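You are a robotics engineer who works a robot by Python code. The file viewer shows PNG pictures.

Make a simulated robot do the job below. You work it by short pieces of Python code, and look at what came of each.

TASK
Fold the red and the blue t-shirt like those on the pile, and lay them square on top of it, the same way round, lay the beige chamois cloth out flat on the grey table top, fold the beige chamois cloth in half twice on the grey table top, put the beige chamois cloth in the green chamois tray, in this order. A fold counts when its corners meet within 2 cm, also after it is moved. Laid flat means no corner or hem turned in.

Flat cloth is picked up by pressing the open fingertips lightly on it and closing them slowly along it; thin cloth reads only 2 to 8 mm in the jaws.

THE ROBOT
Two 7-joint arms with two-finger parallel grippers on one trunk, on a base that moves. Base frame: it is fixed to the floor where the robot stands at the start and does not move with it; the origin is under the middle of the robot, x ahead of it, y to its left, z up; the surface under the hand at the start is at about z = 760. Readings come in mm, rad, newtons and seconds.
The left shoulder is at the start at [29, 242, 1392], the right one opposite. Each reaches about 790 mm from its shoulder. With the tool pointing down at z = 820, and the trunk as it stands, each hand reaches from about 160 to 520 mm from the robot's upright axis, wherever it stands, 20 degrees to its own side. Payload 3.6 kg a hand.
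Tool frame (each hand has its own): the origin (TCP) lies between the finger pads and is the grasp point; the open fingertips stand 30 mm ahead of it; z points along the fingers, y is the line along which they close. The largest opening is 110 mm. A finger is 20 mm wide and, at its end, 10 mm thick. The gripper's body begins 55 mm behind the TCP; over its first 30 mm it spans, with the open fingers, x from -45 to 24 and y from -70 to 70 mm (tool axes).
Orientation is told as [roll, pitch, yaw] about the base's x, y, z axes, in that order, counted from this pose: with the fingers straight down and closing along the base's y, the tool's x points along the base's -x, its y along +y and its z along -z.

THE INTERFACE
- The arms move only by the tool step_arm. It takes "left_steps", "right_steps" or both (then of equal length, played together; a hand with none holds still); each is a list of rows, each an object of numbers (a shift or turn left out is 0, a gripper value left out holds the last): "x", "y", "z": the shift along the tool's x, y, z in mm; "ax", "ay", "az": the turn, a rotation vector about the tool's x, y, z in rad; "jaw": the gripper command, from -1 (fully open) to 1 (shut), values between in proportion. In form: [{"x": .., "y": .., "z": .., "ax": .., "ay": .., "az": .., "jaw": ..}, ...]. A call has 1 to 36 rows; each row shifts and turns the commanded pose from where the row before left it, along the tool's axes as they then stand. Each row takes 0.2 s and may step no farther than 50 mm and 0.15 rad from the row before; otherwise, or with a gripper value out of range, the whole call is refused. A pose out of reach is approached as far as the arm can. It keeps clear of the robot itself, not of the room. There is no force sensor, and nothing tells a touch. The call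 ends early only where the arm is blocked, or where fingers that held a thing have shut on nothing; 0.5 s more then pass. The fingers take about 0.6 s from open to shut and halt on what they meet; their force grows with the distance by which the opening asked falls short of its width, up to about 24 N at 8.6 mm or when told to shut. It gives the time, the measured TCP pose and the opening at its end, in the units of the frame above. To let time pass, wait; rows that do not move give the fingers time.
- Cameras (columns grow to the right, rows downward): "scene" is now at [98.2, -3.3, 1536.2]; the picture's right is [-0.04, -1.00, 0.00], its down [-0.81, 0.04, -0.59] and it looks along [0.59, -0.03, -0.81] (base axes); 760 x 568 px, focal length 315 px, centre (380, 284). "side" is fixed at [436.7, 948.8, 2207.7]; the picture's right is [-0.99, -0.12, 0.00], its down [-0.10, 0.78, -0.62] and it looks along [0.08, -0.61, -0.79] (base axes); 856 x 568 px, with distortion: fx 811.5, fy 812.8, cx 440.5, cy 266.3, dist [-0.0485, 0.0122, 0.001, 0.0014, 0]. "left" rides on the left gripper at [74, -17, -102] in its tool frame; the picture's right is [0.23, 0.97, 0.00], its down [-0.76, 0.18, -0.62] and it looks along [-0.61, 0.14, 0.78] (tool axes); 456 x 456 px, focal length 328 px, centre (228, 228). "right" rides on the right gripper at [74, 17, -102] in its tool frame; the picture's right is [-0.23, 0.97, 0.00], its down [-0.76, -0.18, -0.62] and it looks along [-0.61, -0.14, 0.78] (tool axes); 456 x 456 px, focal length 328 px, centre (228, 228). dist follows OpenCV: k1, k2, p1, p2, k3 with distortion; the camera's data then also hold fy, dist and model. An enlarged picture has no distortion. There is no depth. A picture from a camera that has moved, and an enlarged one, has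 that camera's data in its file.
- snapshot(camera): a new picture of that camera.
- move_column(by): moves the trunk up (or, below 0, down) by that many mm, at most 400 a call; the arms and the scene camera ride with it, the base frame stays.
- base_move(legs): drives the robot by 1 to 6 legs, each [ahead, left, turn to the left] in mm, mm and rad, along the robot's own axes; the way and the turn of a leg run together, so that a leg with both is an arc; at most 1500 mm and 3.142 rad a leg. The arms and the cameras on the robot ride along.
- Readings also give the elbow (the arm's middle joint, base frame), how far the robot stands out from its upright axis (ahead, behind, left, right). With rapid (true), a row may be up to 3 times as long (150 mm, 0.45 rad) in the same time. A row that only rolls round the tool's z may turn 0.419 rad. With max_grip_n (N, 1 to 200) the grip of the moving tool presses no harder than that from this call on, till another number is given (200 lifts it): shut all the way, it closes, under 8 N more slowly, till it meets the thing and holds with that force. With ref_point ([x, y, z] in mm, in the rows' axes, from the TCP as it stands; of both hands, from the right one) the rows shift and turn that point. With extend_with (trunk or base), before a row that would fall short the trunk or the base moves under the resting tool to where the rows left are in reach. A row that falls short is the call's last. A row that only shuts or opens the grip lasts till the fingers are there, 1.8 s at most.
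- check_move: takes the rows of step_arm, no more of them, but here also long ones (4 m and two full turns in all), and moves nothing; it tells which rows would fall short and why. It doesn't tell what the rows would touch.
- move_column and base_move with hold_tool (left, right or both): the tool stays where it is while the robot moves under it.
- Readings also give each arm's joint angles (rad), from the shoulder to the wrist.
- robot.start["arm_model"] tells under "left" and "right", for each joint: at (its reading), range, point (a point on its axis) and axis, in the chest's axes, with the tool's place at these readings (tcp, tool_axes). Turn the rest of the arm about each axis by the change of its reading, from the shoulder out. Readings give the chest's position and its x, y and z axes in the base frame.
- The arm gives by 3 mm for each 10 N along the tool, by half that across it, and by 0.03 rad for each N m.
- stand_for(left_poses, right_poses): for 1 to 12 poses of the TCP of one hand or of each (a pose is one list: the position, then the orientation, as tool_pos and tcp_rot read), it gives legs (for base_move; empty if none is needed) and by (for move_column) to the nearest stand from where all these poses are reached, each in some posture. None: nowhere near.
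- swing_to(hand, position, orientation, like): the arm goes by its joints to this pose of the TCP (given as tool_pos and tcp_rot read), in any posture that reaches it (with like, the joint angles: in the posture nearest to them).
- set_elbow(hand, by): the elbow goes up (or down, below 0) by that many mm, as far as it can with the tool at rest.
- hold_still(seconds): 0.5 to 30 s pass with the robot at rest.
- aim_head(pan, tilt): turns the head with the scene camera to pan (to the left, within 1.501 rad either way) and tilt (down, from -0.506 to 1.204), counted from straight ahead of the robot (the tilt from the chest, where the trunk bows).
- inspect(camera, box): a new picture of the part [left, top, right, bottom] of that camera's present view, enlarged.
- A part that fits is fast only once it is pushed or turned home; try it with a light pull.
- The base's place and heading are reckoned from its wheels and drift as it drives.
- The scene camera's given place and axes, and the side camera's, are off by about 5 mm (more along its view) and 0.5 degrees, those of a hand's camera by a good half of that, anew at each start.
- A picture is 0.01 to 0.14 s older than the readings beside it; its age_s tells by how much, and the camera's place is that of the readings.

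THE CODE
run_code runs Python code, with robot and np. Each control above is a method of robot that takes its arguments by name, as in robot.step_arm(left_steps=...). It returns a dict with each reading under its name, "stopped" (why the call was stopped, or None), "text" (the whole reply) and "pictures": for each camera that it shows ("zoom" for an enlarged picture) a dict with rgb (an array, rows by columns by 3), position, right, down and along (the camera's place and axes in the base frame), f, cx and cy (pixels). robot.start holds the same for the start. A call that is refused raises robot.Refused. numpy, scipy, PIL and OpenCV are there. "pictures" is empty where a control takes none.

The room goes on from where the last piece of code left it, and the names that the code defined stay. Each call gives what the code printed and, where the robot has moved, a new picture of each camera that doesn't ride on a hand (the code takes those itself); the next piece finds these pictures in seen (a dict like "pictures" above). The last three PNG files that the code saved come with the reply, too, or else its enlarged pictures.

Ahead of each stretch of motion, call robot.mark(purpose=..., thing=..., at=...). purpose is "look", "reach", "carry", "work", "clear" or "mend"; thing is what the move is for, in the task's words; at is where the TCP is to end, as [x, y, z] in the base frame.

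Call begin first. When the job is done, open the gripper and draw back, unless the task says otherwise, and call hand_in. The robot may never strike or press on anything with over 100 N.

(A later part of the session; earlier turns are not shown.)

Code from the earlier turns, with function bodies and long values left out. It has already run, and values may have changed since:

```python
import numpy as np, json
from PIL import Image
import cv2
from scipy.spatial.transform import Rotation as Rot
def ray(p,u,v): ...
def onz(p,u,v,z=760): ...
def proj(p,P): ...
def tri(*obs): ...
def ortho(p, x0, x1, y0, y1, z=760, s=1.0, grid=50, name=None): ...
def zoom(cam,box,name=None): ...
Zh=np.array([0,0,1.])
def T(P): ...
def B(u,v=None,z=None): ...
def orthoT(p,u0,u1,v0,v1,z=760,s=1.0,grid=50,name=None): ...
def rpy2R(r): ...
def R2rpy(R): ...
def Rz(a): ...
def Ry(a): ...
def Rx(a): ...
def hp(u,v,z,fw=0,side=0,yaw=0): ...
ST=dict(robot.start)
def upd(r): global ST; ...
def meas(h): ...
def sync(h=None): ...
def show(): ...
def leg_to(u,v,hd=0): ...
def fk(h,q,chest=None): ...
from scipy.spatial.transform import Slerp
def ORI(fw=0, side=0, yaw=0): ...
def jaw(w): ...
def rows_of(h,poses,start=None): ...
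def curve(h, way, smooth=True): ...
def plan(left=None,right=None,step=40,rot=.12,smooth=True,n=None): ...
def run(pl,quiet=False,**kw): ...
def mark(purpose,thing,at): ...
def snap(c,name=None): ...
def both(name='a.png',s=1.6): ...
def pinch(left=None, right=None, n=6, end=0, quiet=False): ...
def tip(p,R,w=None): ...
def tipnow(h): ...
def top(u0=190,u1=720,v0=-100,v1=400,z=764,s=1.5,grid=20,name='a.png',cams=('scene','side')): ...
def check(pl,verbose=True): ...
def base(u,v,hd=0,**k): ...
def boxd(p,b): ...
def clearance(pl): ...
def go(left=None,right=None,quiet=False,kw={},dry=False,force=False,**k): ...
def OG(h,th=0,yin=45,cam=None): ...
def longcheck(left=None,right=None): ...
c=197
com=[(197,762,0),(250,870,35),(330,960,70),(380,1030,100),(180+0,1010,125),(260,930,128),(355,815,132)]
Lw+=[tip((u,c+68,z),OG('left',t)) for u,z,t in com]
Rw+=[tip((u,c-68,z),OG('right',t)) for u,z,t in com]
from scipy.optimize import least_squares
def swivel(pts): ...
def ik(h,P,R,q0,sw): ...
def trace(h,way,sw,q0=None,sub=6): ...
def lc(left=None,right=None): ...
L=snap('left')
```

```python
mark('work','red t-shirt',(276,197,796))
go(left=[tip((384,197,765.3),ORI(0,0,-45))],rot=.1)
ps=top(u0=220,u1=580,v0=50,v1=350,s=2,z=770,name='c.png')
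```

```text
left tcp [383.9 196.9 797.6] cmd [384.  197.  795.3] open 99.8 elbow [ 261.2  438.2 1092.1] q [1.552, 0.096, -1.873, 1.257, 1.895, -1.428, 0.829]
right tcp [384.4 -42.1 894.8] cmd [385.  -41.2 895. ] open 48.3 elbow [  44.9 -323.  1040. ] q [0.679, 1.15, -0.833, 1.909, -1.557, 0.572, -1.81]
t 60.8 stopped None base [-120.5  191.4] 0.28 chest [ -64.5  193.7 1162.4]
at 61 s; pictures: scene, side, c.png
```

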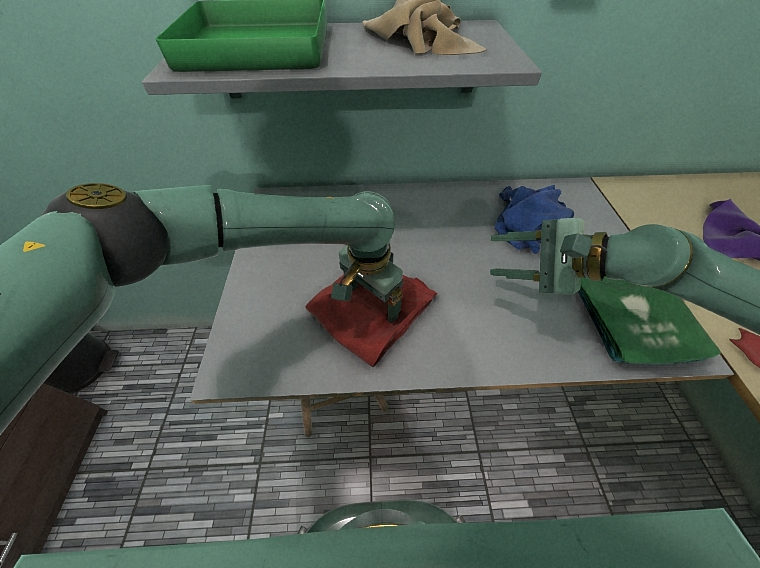

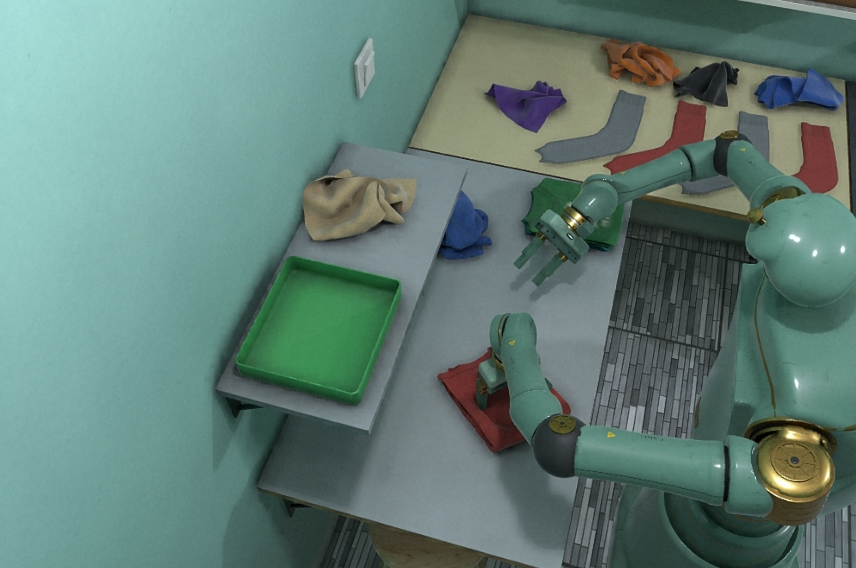

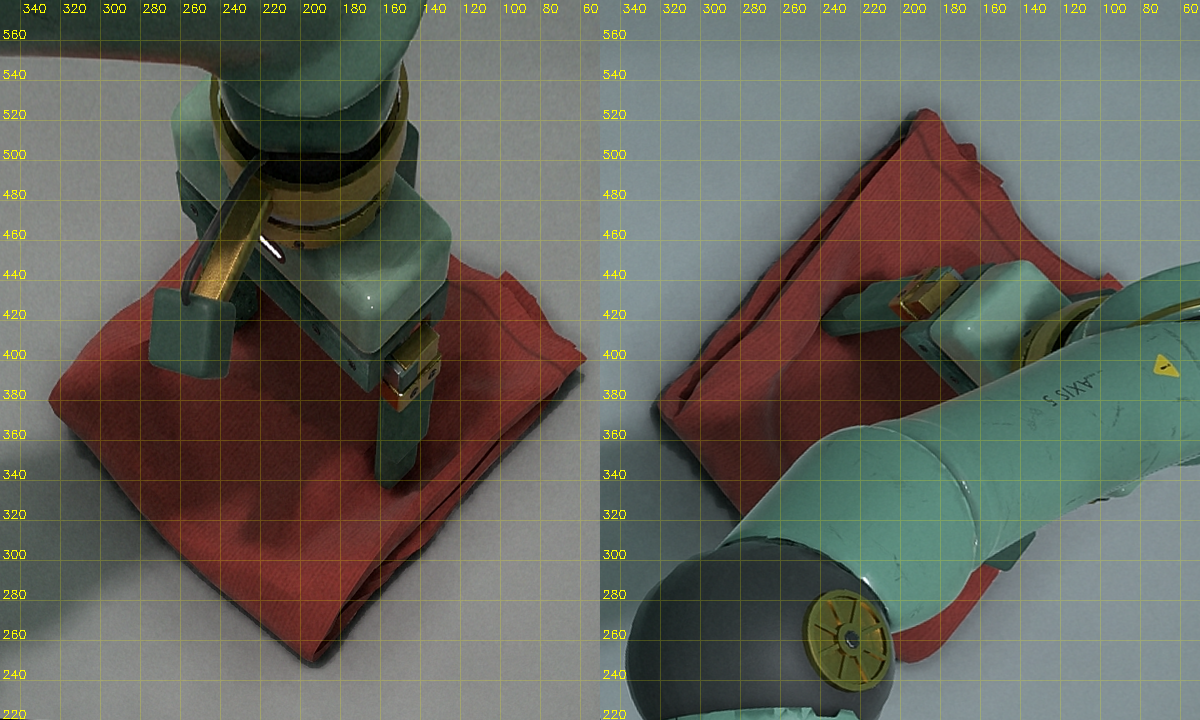

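```python
go(left=[tip((365,197,765.3),ORI(0,0,-110)),tip((325,197,765.3),ORI(0,0,-170)),tip((273,197,765.3),ORI(0,0,-181.5))],rot=.11,step=14)
ps=top(u0=130,u1=450,v0=50,v1=350,s=2,z=768,name='c.png')
snap('left','a.png');snap('right','b.png');
```

```text
left tcp [274.2 196.2 797.8] cmd [273.  197.  795.3] open 99.8 elbow [ 249.5  474.7 1060.9] q [1.436, 0.215, -1.787, 1.728, 1.703, -1.616, -1.1]
right tcp [384.6 -42.  894.6] cmd [385.  -41.2 895. ] open 48.3 elbow [  44.9 -323.  1040. ] q [0.677, 1.148, -0.833, 1.908, -1.557, 0.572, -1.812]
t 66.1 stopped None base [-120.5  191.4] 0.28 chest [ -64.4  193.7 1162.9]
at 67 s; pictures: scene, side, c.png, a.png, b.png
```

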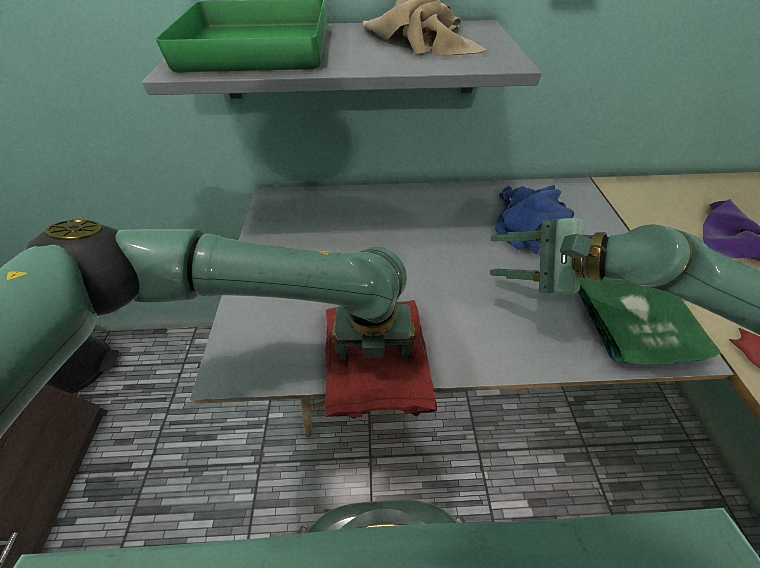

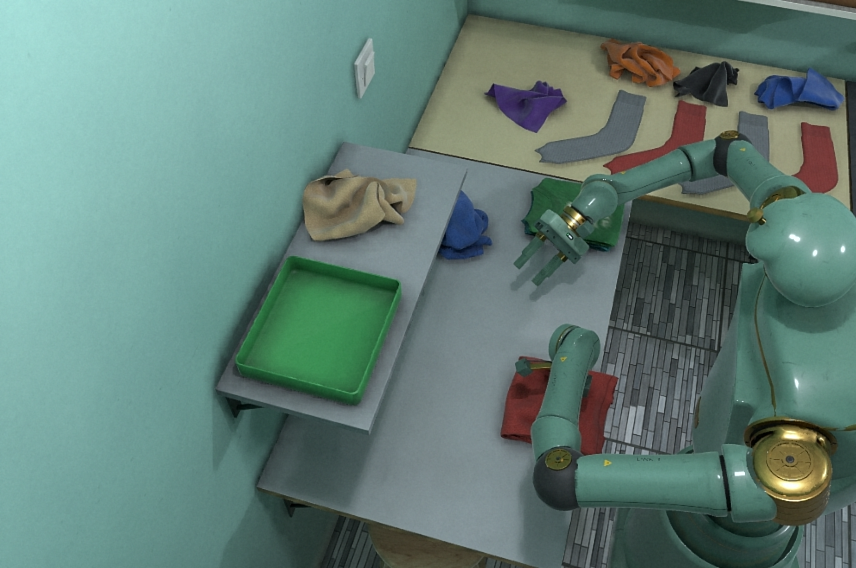

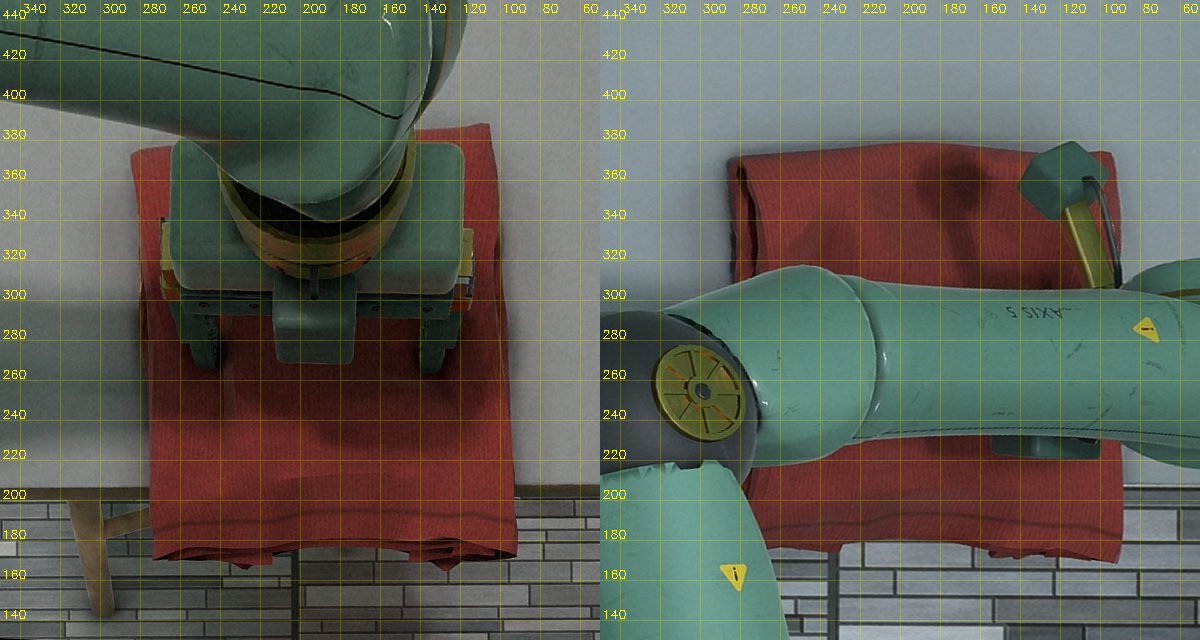

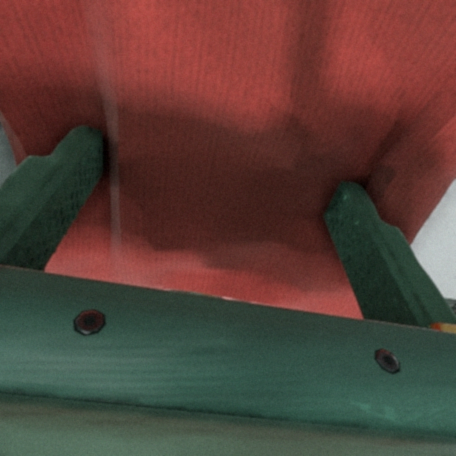

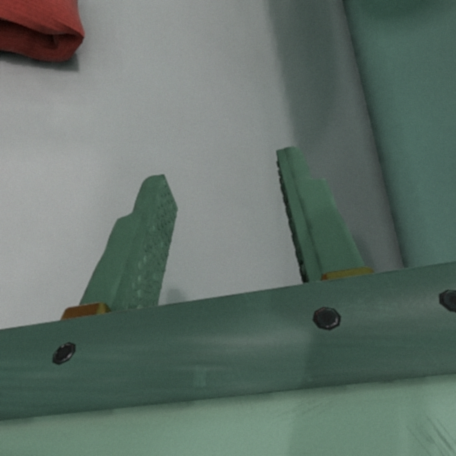

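```python
Lw=[tip((273,200,800),ORI(0,0,-180),90),tip((290,250,850),ORI(15,-22,-165),70),tip((250,300,860),OG('left',28),55),tip((165,305,820),OG('left',3),52),tip((157,287,758),OG('left'),52)]
Rw=[tip((390,-15,880),OG('right',40),52),tip((345,10,870),OG('right',20),52),tip((280,35,862),OG('right',0),52),tip((170,60,825),OG('right',0),52),tip((158,80,758),OG('right'),52)]
pl=go(Lw,Rw,step=[22,35,40,40,28],rot=.14,dry=True)
Lf=[tip((196,248,764),OG('left'))]+[tip((u,250,z),OG('left',t)) for u,z,t in com[1:]]
Rf=[tip((197,119,764),OG('right'))]+[tip((u,121,z),OG('right',t)) for u,z,t in com[1:]]
print(lc(Lw+Lf,Rw+Rf))
```

```text
clearance {'left': {'shelf': 201, 'table': 64, 'wall': 409}, 'right': {'shelf': 170, 'table': 14, 'wall': 376}}
check(19 rows): right hand would fall short: row 12, 13, 14, 15, 16, 17, 18, 19 (row 12: joint 7 at its end (1 is at the shoulder); short by 10.0 mm and 0.052 rad; another posture of the arm reaches the last pose; with extend_with the robot looks for a place from which the rows are in reach)
right hand would fall short: row 3, 4, 5, 6, 7 (row 3: joint 7 at its end; short by 23.0 mm and 0.105 rad; another posture of the arm reaches the last pose)
at 71 s; pictures: scene, side
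```

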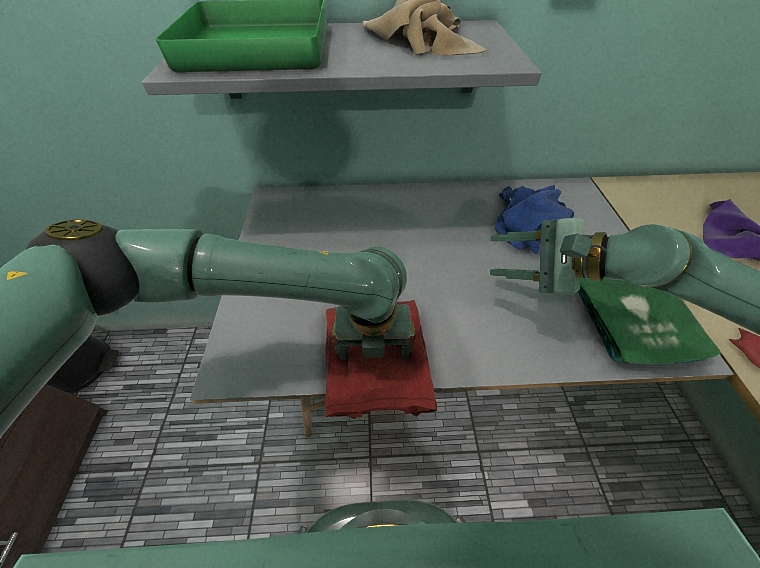

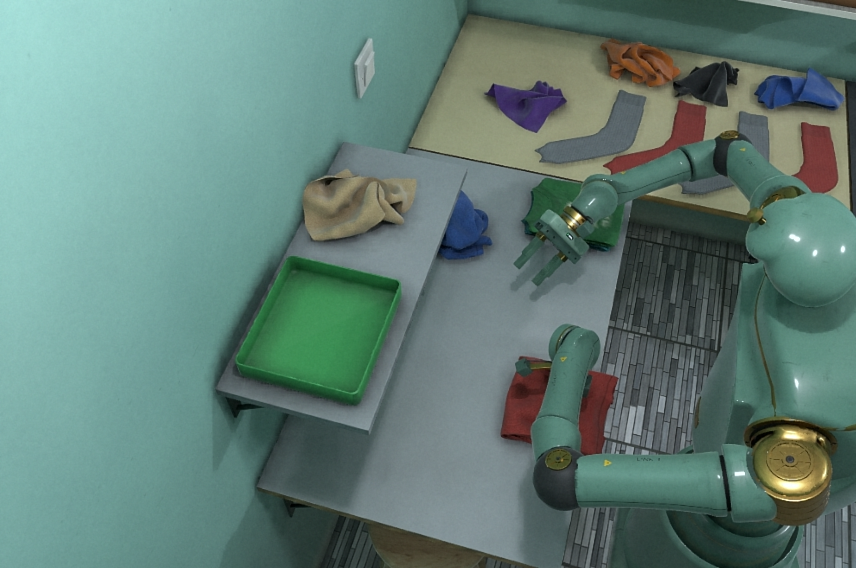

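```python
Rw=[tip((392,-15,882),OG('right',42)@Rz(25),52),tip((350,10,885),OG('right',25)@Rz(75),52),tip((270,35,875),OG('right',8)@Rz(130),52),tip((165,62,825),OG('right',0,45,1),52),tip((158,80,758),OG('right',0,45,1),52)]
pl=go(Lw,Rw,step=[22,35,40,40,28],rot=.145,dry=True)
Rf=[tip((197,119,764),OG('right',0,45,1))]+[tip((u,121,z),OG('right',t,45,1)) for u,z,t in com[1:]]
t=lc(Lw+Lf,Rw+Rf);print(t)
if t.startswith('every') and check(pl,False):
    mark('reach','red t-shirt',(175,269,764))
    run(pl);L,Rr=both()
```

```text
clearance {'left': {'shelf': 202, 'table': 64, 'wall': 409}, 'right': {'shelf': 167, 'table': 39, 'wall': 366}}
check(23 rows): every row is in reach
every row is in reach
left tcp [136.2 308.1 757.5] cmd [135.8 308.2 758. ] open 53.9 elbow [-234.1  500.6  916.7] q [-0.583, 0.227, -0.169, 1.868, -1.061, 0.813, -1.014]
right tcp [136.7  58.6 758.4] cmd [136.8  58.8 758. ] open 51.4 elbow [ -66.1 -281.3  950.9] q [0.014, 0.927, -1.215, 1.866, -2.026, -0.897, 1.25]
t 79.9 stopped None base [-120.5  191.4] 0.28 chest [ -64.3  193.8 1162.4]
at 80 s; pictures: scene, side, a.png
```

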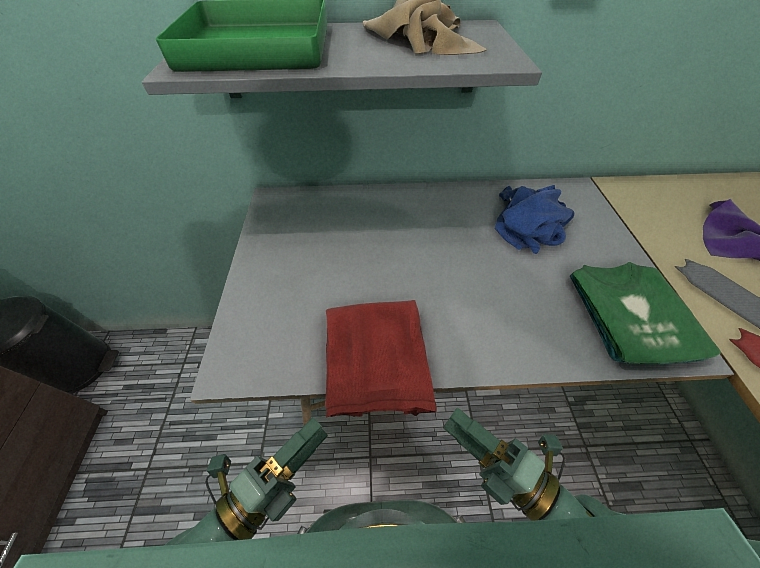

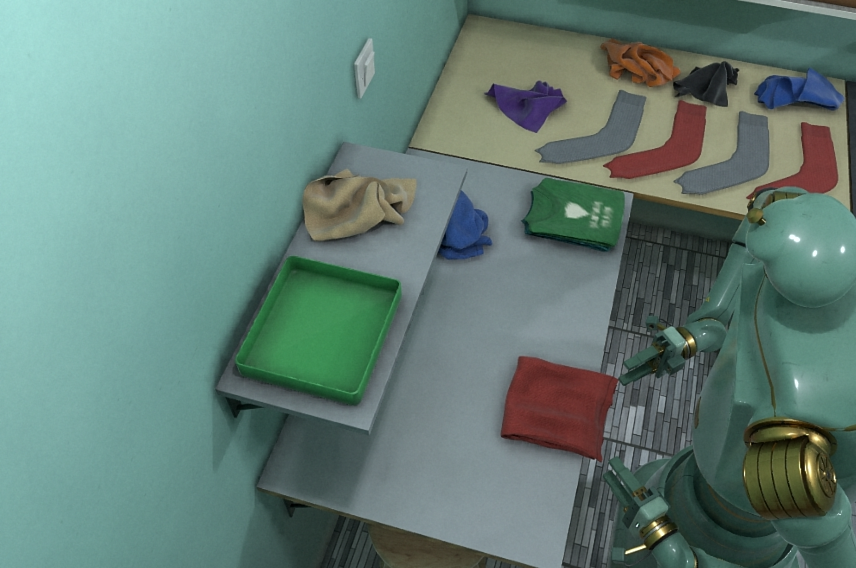

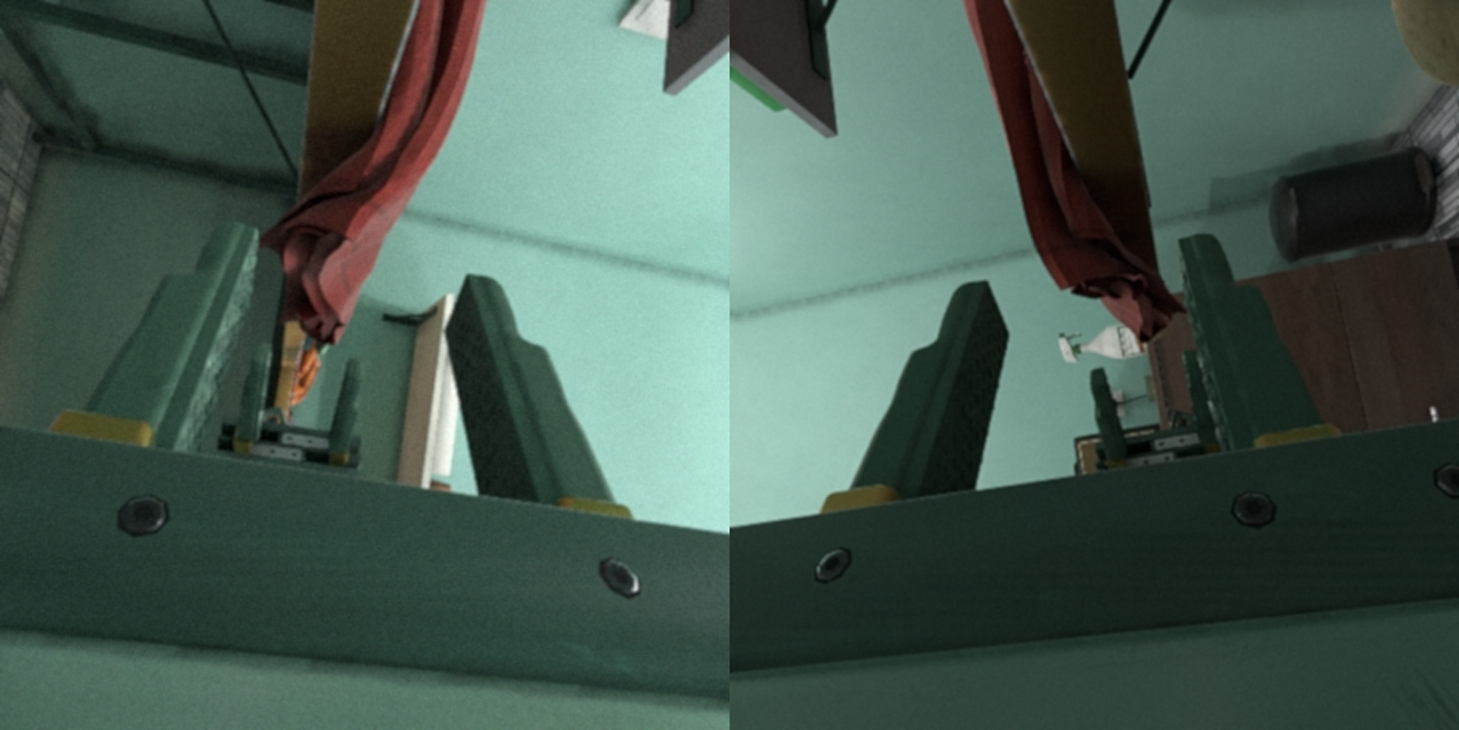

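```python
ZL=zoom('left',[130,60,300,230]);ZR=zoom('right',[150,70,320,240]);Zs=zoom('scene',[315,380,445,430],'b.png')
def overlay(p,pts,col=(255,255,0),im=None,lab=True):
    im=p['rgb'].copy() if im is None else im
    for P in pts:
        q=proj(p,B(P))[0]
        if np.all(np.abs(q)<5000):
            cv2.circle(im,(int(q[0]),int(q[1])),2,col,-1)
            if lab: cv2.putText(im,'%d,%d,%d'%tuple(P),(int(q[0])+3,int(q[1])),0,.33,col,1)
    return im
a=overlay(ZL,[(207,v,z) for v in(280,240,150) for z in(760,738)]+[(u,275,z) for u in(175,190) for z in(760,750)])
b=overlay(ZR,[(207,v,z) for v in(90,130,220) for z in(760,738)]+[(u,95,z) for u in(175,190) for z in(760,750)])
Image.fromarray(cv2.resize(np.hstack([a,b]),None,fx=1.6,fy=1.6)).save('a.png')
print(lc(Lf,Rf))
ps=top(u0=130,u1=450,v0=50,v1=350,s=2,z=768,name='c.png')
```

```text
every row is in reach
at 80 s; pictures: scene, side, b.png, a.png, c.png
```

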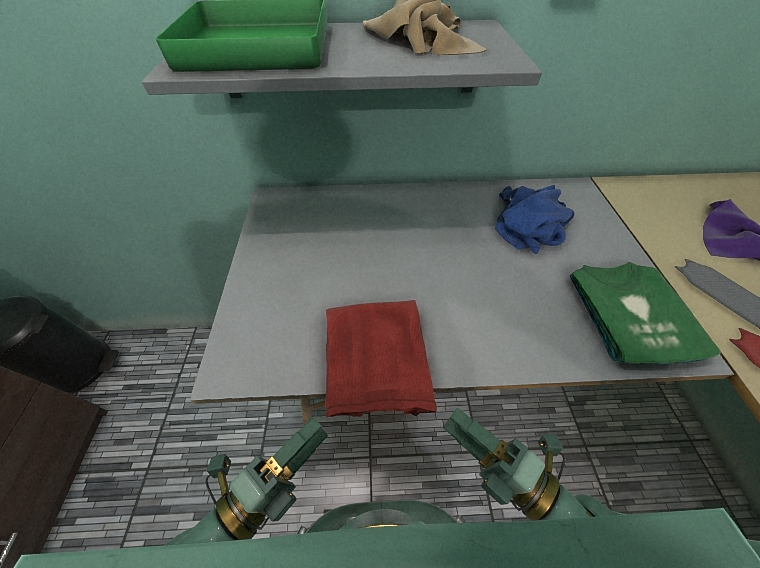

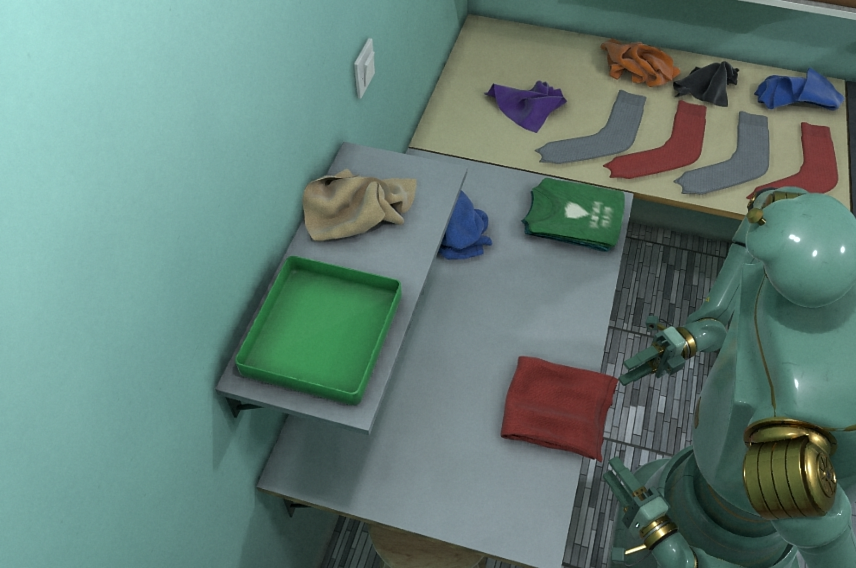

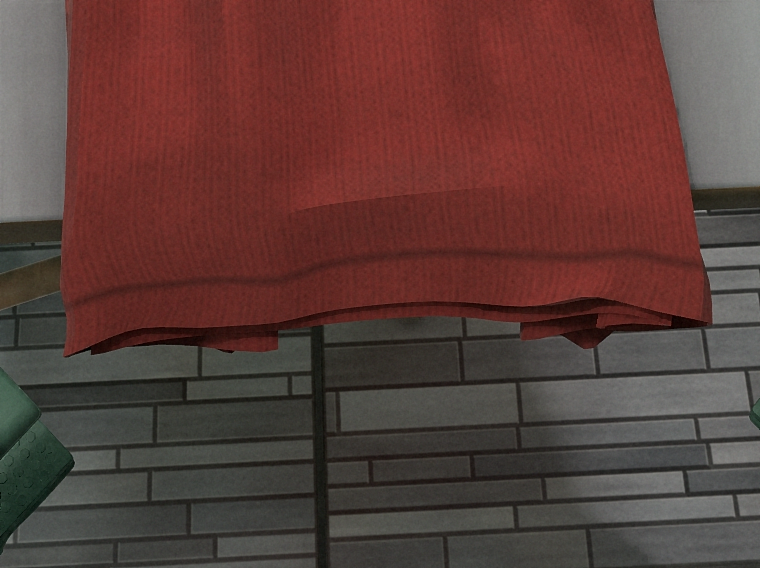

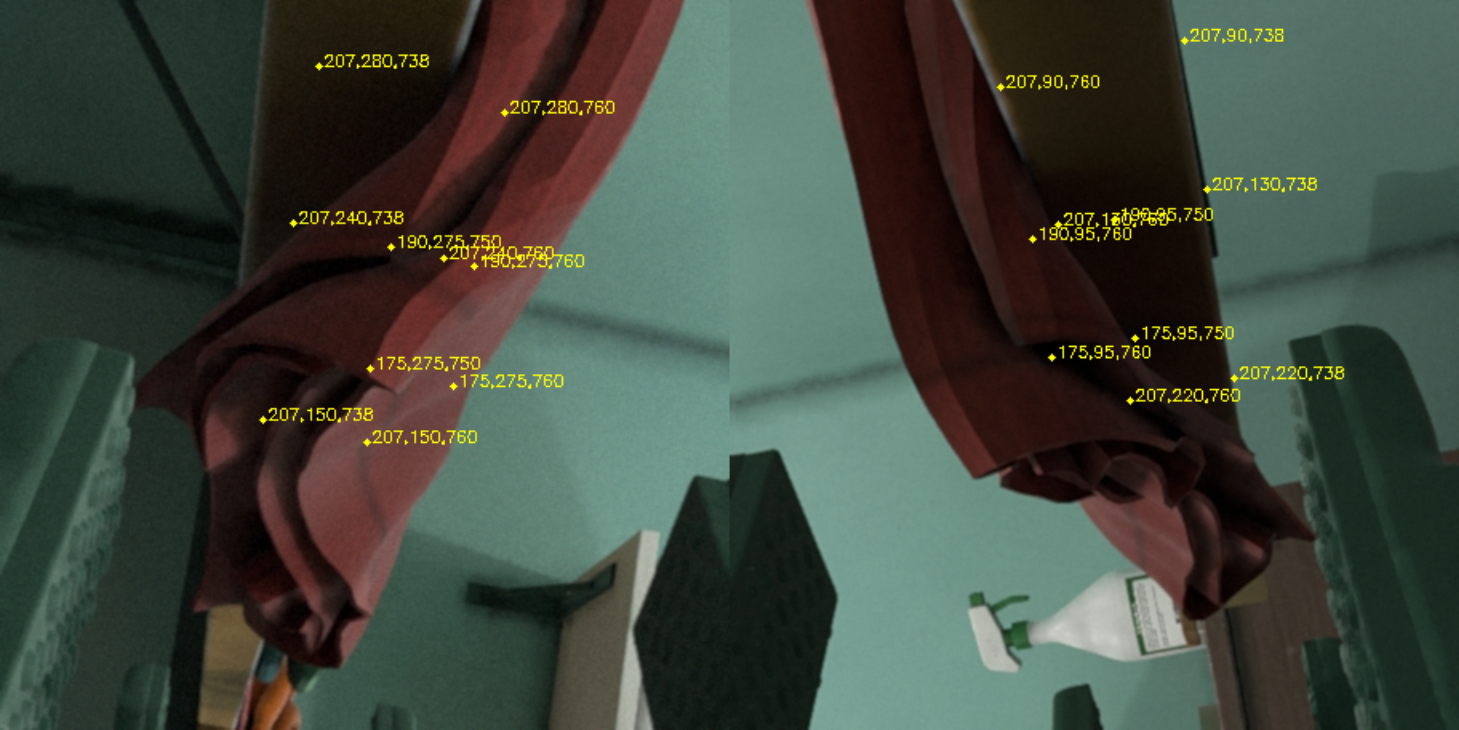

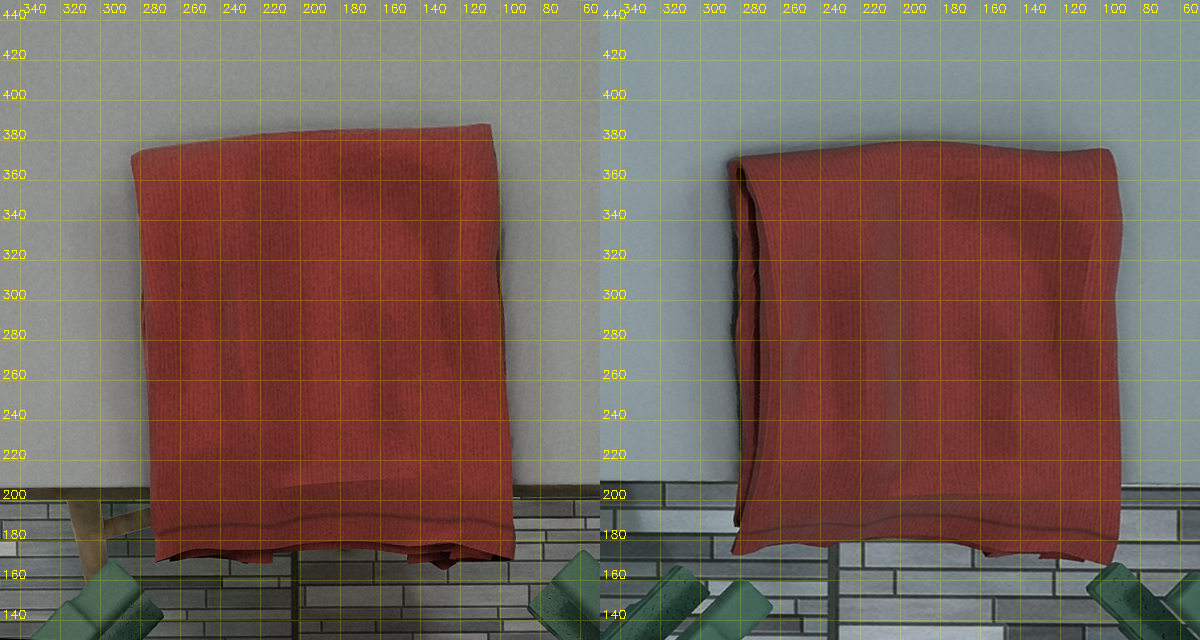

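```python
GL=OG('left');GR=OG('right',0,45,1)
go(left=[tip((168,276,746),GL,60),tip((196,248,746),GL,60)],right=[tip((168,90,754),GR,62),tip((196,118,754),GR,62)],step=14)
L1,R1=snap('left'),snap('right')
pinch(left=tip((196,248,757),GL)[0],right=tip((196,118,764),GR)[0],n=5)
L,Rr=both('b.png')
Image.fromarray(cv2.resize(np.hstack([L1['rgb'],R1['rgb']]),None,fx=1.6,fy=1.6)).save('a.png')
Zs=zoom('scene',[305,370,455,440],'c.png')
```

```text
left tcp [176.2 268.8 746. ] cmd [174.8 269.2 746. ] open 59.8 elbow [-198.4  479.4  888.9] q [-0.436, 0.164, -0.258, 1.782, -1.103, 0.717, -0.955]
right tcp [174.6  96.7 754.1] cmd [174.8  96.8 754. ] open 62.3 elbow [ -51.4 -253.7  922.9] q [0.094, 0.806, -1.199, 1.824, -2.002, -0.766, 1.166]
t 81.4 stopped None base [-120.5  191.4] 0.28 chest [ -64.3  193.8 1162.4]
left tcp [175.3 268.7 758.6] cmd [174.8 269.2 757. ] open 6.3 elbow [-202.3  485.   892.1] q [-0.45, 0.183, -0.267, 1.833, -1.108, 0.689, -0.918]
right tcp [174.4  96.7 763.5] cmd [174.8  96.8 764. ] open 8.0 elbow [ -52.8 -257.8  927. ] q [0.086, 0.822, -1.185, 1.866, -1.984, -0.744, 1.133]
t 83.0 stopped None base [-120.5  191.4] 0.28 chest [ -64.7  193.8 1162.4]
at 84 s; pictures: scene, side, b.png, a.png, c.png
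```

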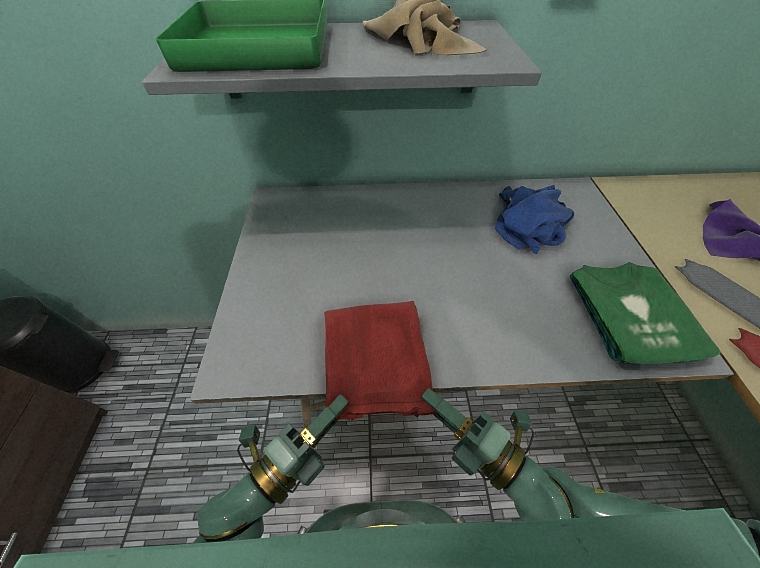

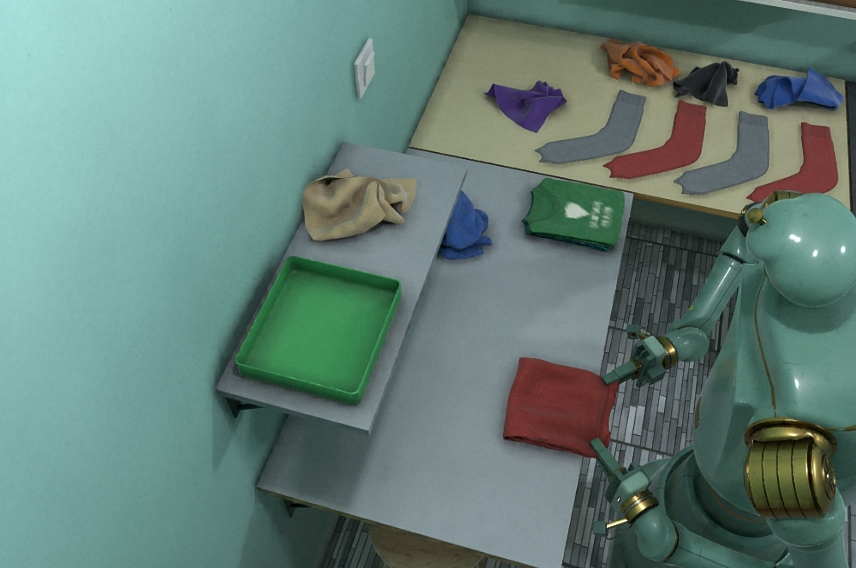

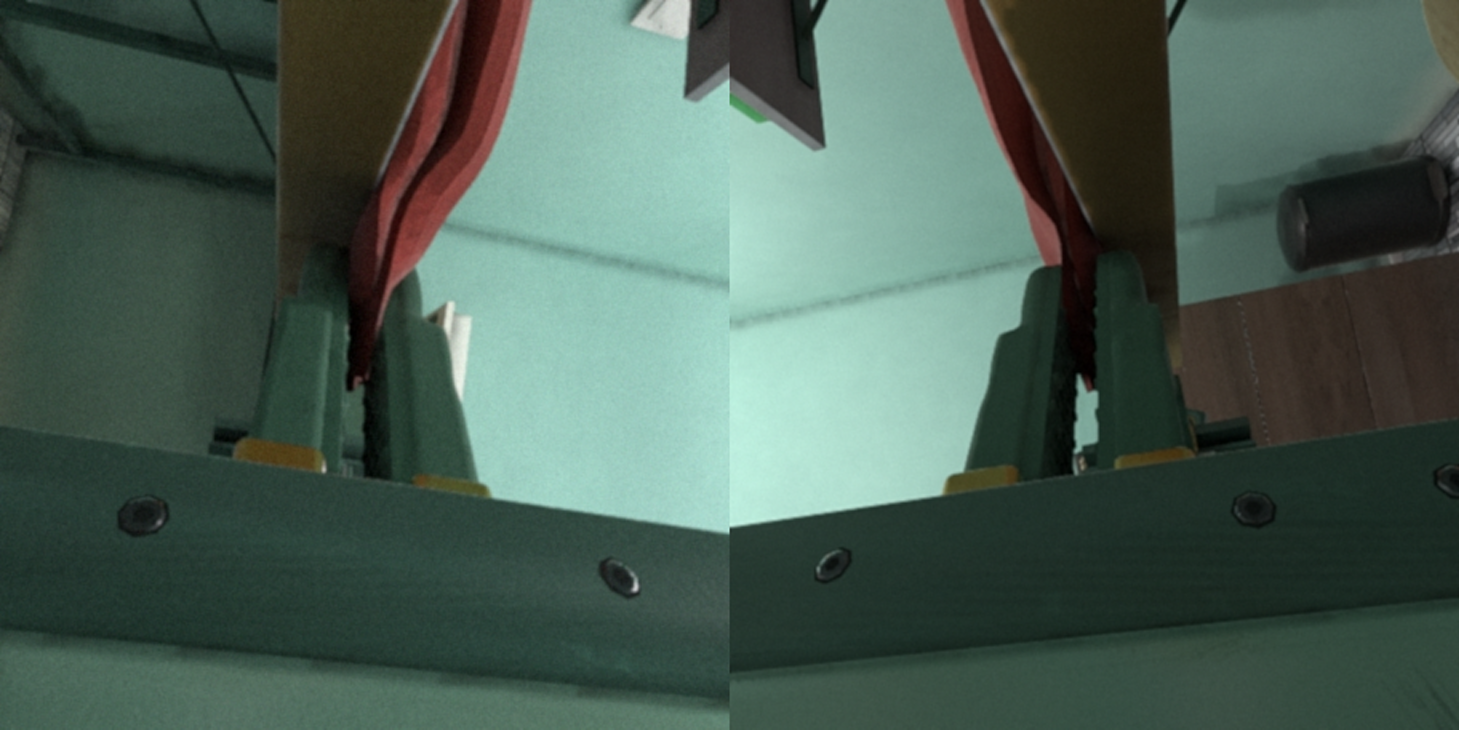

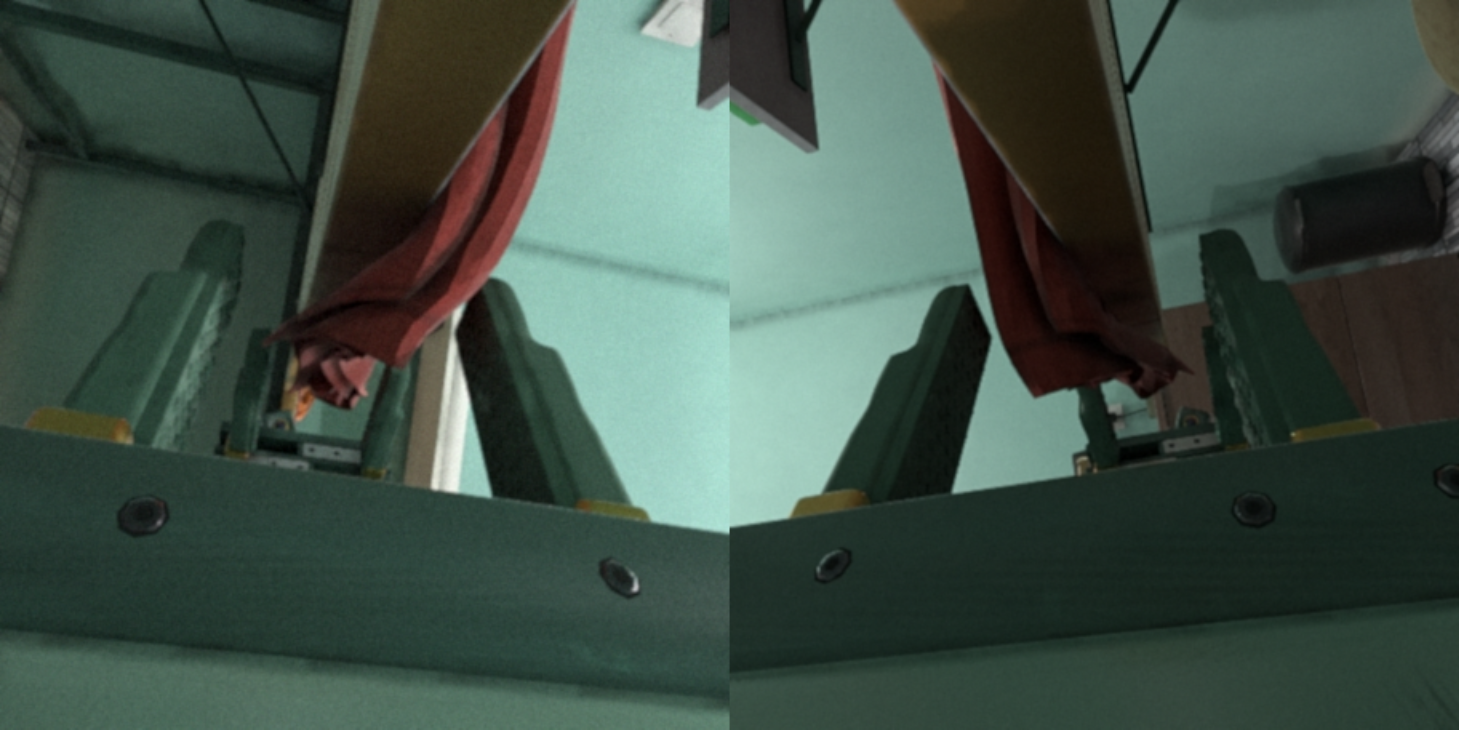

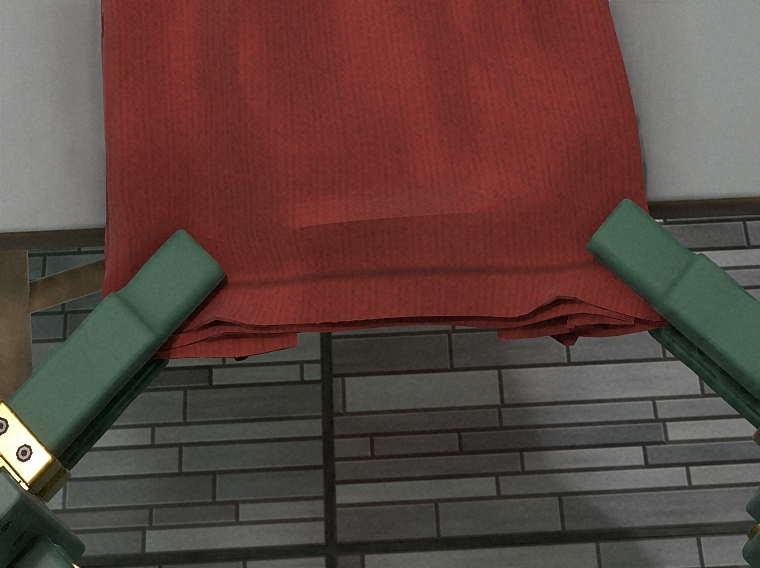

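```python
path=[(200,790,8),(240,862,32),(290,945,65),(255,1008,100),(192,1022,122)]
mark('carry','red t-shirt',(420,-230,835))
go(left=[tip((u,247.5,z-(4 if i==0 else 0)),OG('left',t)) for i,(u,z,t) in enumerate(path)],right=[tip((u,119,z),OG('right',t,45,1)) for u,z,t in path],step=[15,28,32,32,28],rot=.13)
S1=snap('scene','a.png');D1=snap('side','b.png')
```

```text
left tcp [ 204.   269.  1039.8] cmd [ 203.2  268.7 1040. ] open 5.9 elbow [ 160.5  666.7 1112.2] q [1.478, 0.915, -1.285, 2.215, 2.536, -1.283, 0.168]
right tcp [ 203.5   97.6 1040.3] cmd [ 203.2   97.8 1040. ] open 7.7 elbow [ 146.1 -295.4 1137. ] q [1.6, 1.007, -1.426, 2.225, 2.627, -1.246, 0.04]
t 88.2 stopped None base [-120.5  191.4] 0.28 chest [ -64.1  193.9 1162.9]
at 89 s; pictures: scene, side, a.png, b.png
```

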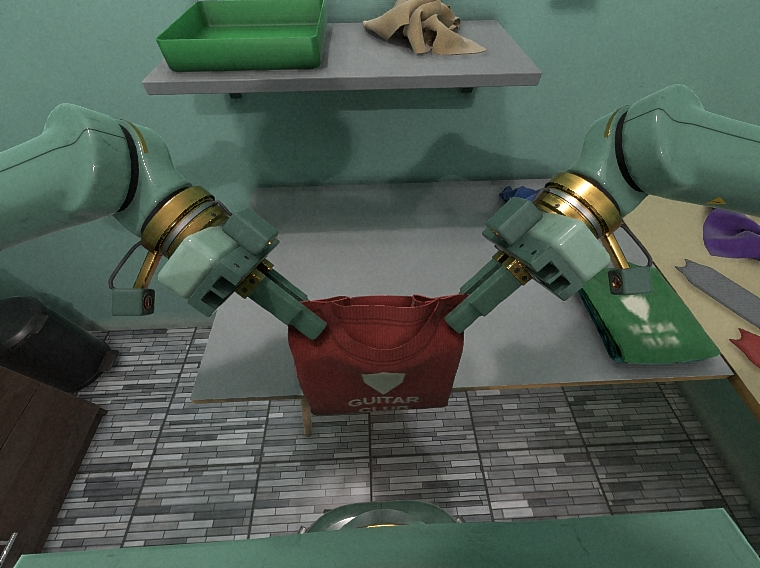

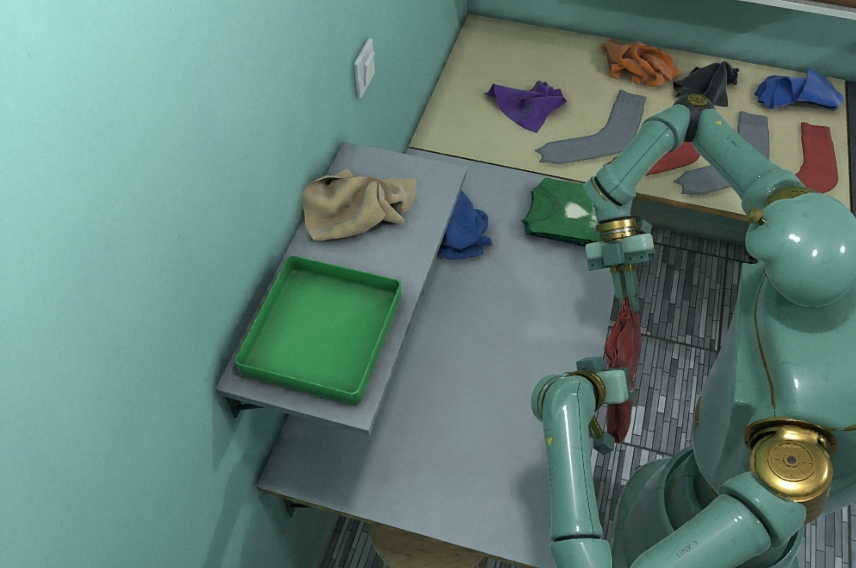

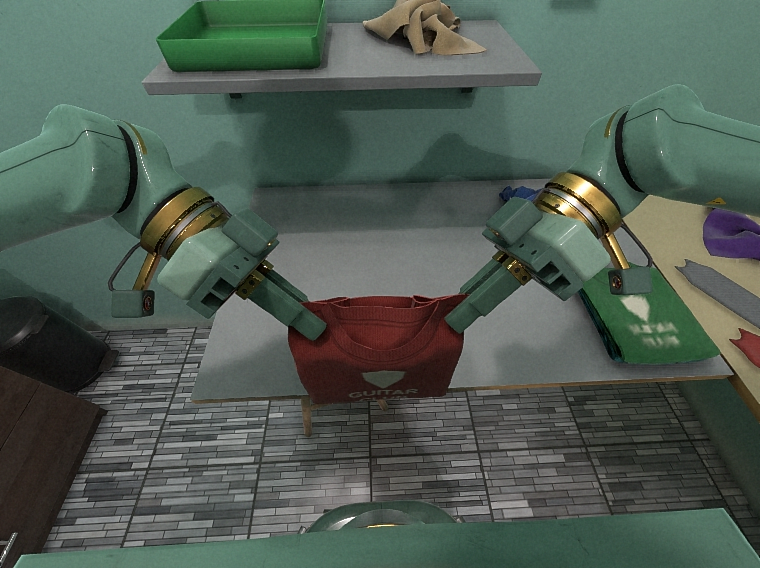

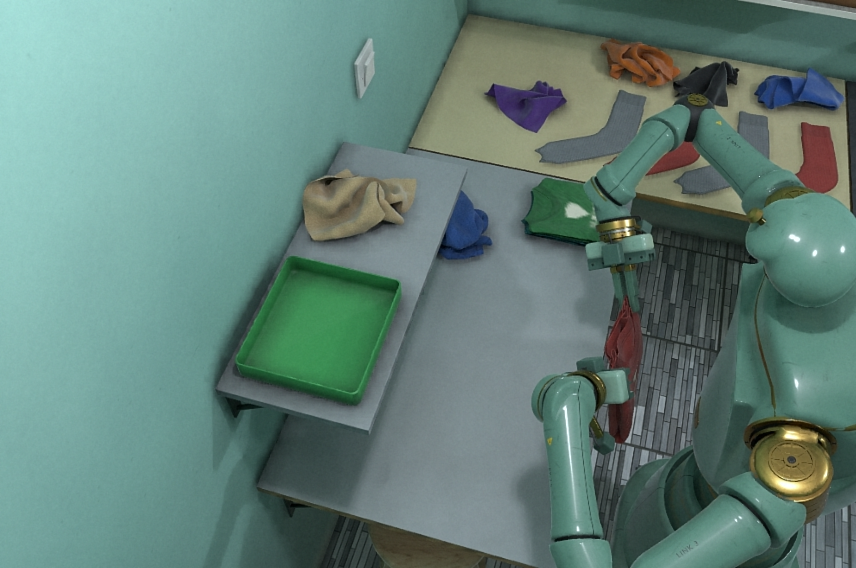

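```python
show()
def shift(du,dv,turn=0,**k):
    r=upd(robot.base_move(legs=[[float(du),float(dv),float(np.radians(turn))]],**k));sync()
    if r['stopped']: print(r['text'])
    show()
assert ST['left_opening']>4 and ST['right_opening']>4 and abs(T(ST['chest position'])[1]-194)<5
mark('carry','red t-shirt',(255,-228,1040))
shift(50,-497)
ps=top(u0=180,u1=520,v0=-480,v1=-150,s=2.2,z=795,name='c.png')
Image.fromarray(ps[0]['rgb']).save('b.png')
L,Rr=both()
```

```text
left tcp [ 204.   269.  1039.8] cmd [ 203.2  268.7 1040. ] open 5.9 elbow [ 160.5  666.7 1112.2] q [1.478, 0.915, -1.285, 2.215, 2.536, -1.283, 0.168]
right tcp [ 203.5   97.6 1040.3] cmd [ 203.2   97.8 1040. ] open 7.7 elbow [ 146.1 -295.4 1137. ] q [1.6, 1.007, -1.426, 2.225, 2.627, -1.246, 0.04]
t 88.2 stopped None base [-120.5  191.4] 0.28 chest [ -64.1  193.9 1162.9]
t: 96.1
left_tool_pos: [220.7, -205.6, 1039.5]
left_tcp_rot: [-0.726, -0.642, -1.222]
left_opening: 5.9
left_joint angles: [1.475, 0.916, -1.285, 2.211, 2.541, -1.285, 0.164]
left_elbow: [232.9, 194.0, 1112.0]
right_tool_pos: [195.7, -375.4, 1040.0]
right_tcp_rot: [0.719, -0.644, 0.948]
right_opening: 7.7
right_joint angles: [1.6, 1.005, -1.426, 2.224, 2.625, -1.246, 0.038]
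right_elbow: [84.1, -755.9, 1137.0]
trunk travel left (down, up): [-276.0, 487.0]
robot x, y, heading: [-113.8, -237.3, -0.138]
stands out: [460.0, 290.0, 540.0, 560.0]
chest position: [-55.8, -242.4, 1162.8]
chest axes: [[0.9759, -0.1366, -0.1702], [0.1387, 0.9903, 0.0], [0.1686, -0.0236, 0.9854]]
head pan, tilt: [-0.044, 0.937]
stopped in leg 1: the robot was blocked (the scanner: something stands in an arm's way); the commanded pose is now the measured one
left tcp [ 249.1 -170.1 1039.5] cmd [ 249.1 -170.1 1039.5] open 5.9 elbow [ 201.1  226.8 1112. ] q [1.475, 0.916, -1.285, 2.211, 2.541, -1.285, 0.164]
right tcp [ 249.9 -341.7 1040. ] cmd [ 249.9 -341.7 1040. ] open 7.7 elbow [ 196.8 -734.7 1137. ] q [1.6, 1.005, -1.426, 2.224, 2.625, -1.246, 0.038]
t 96.1 stopped stopped in leg 1: the robot was blocked (the scanner: something stands in an arm's way); the commanded pose is now the measured one base [ -76.8 -251.7] 0.74 chest [ -18.7 -248.  1162.8]
at 96 s; pictures: scene, side, c.png, b.png, a.png
```

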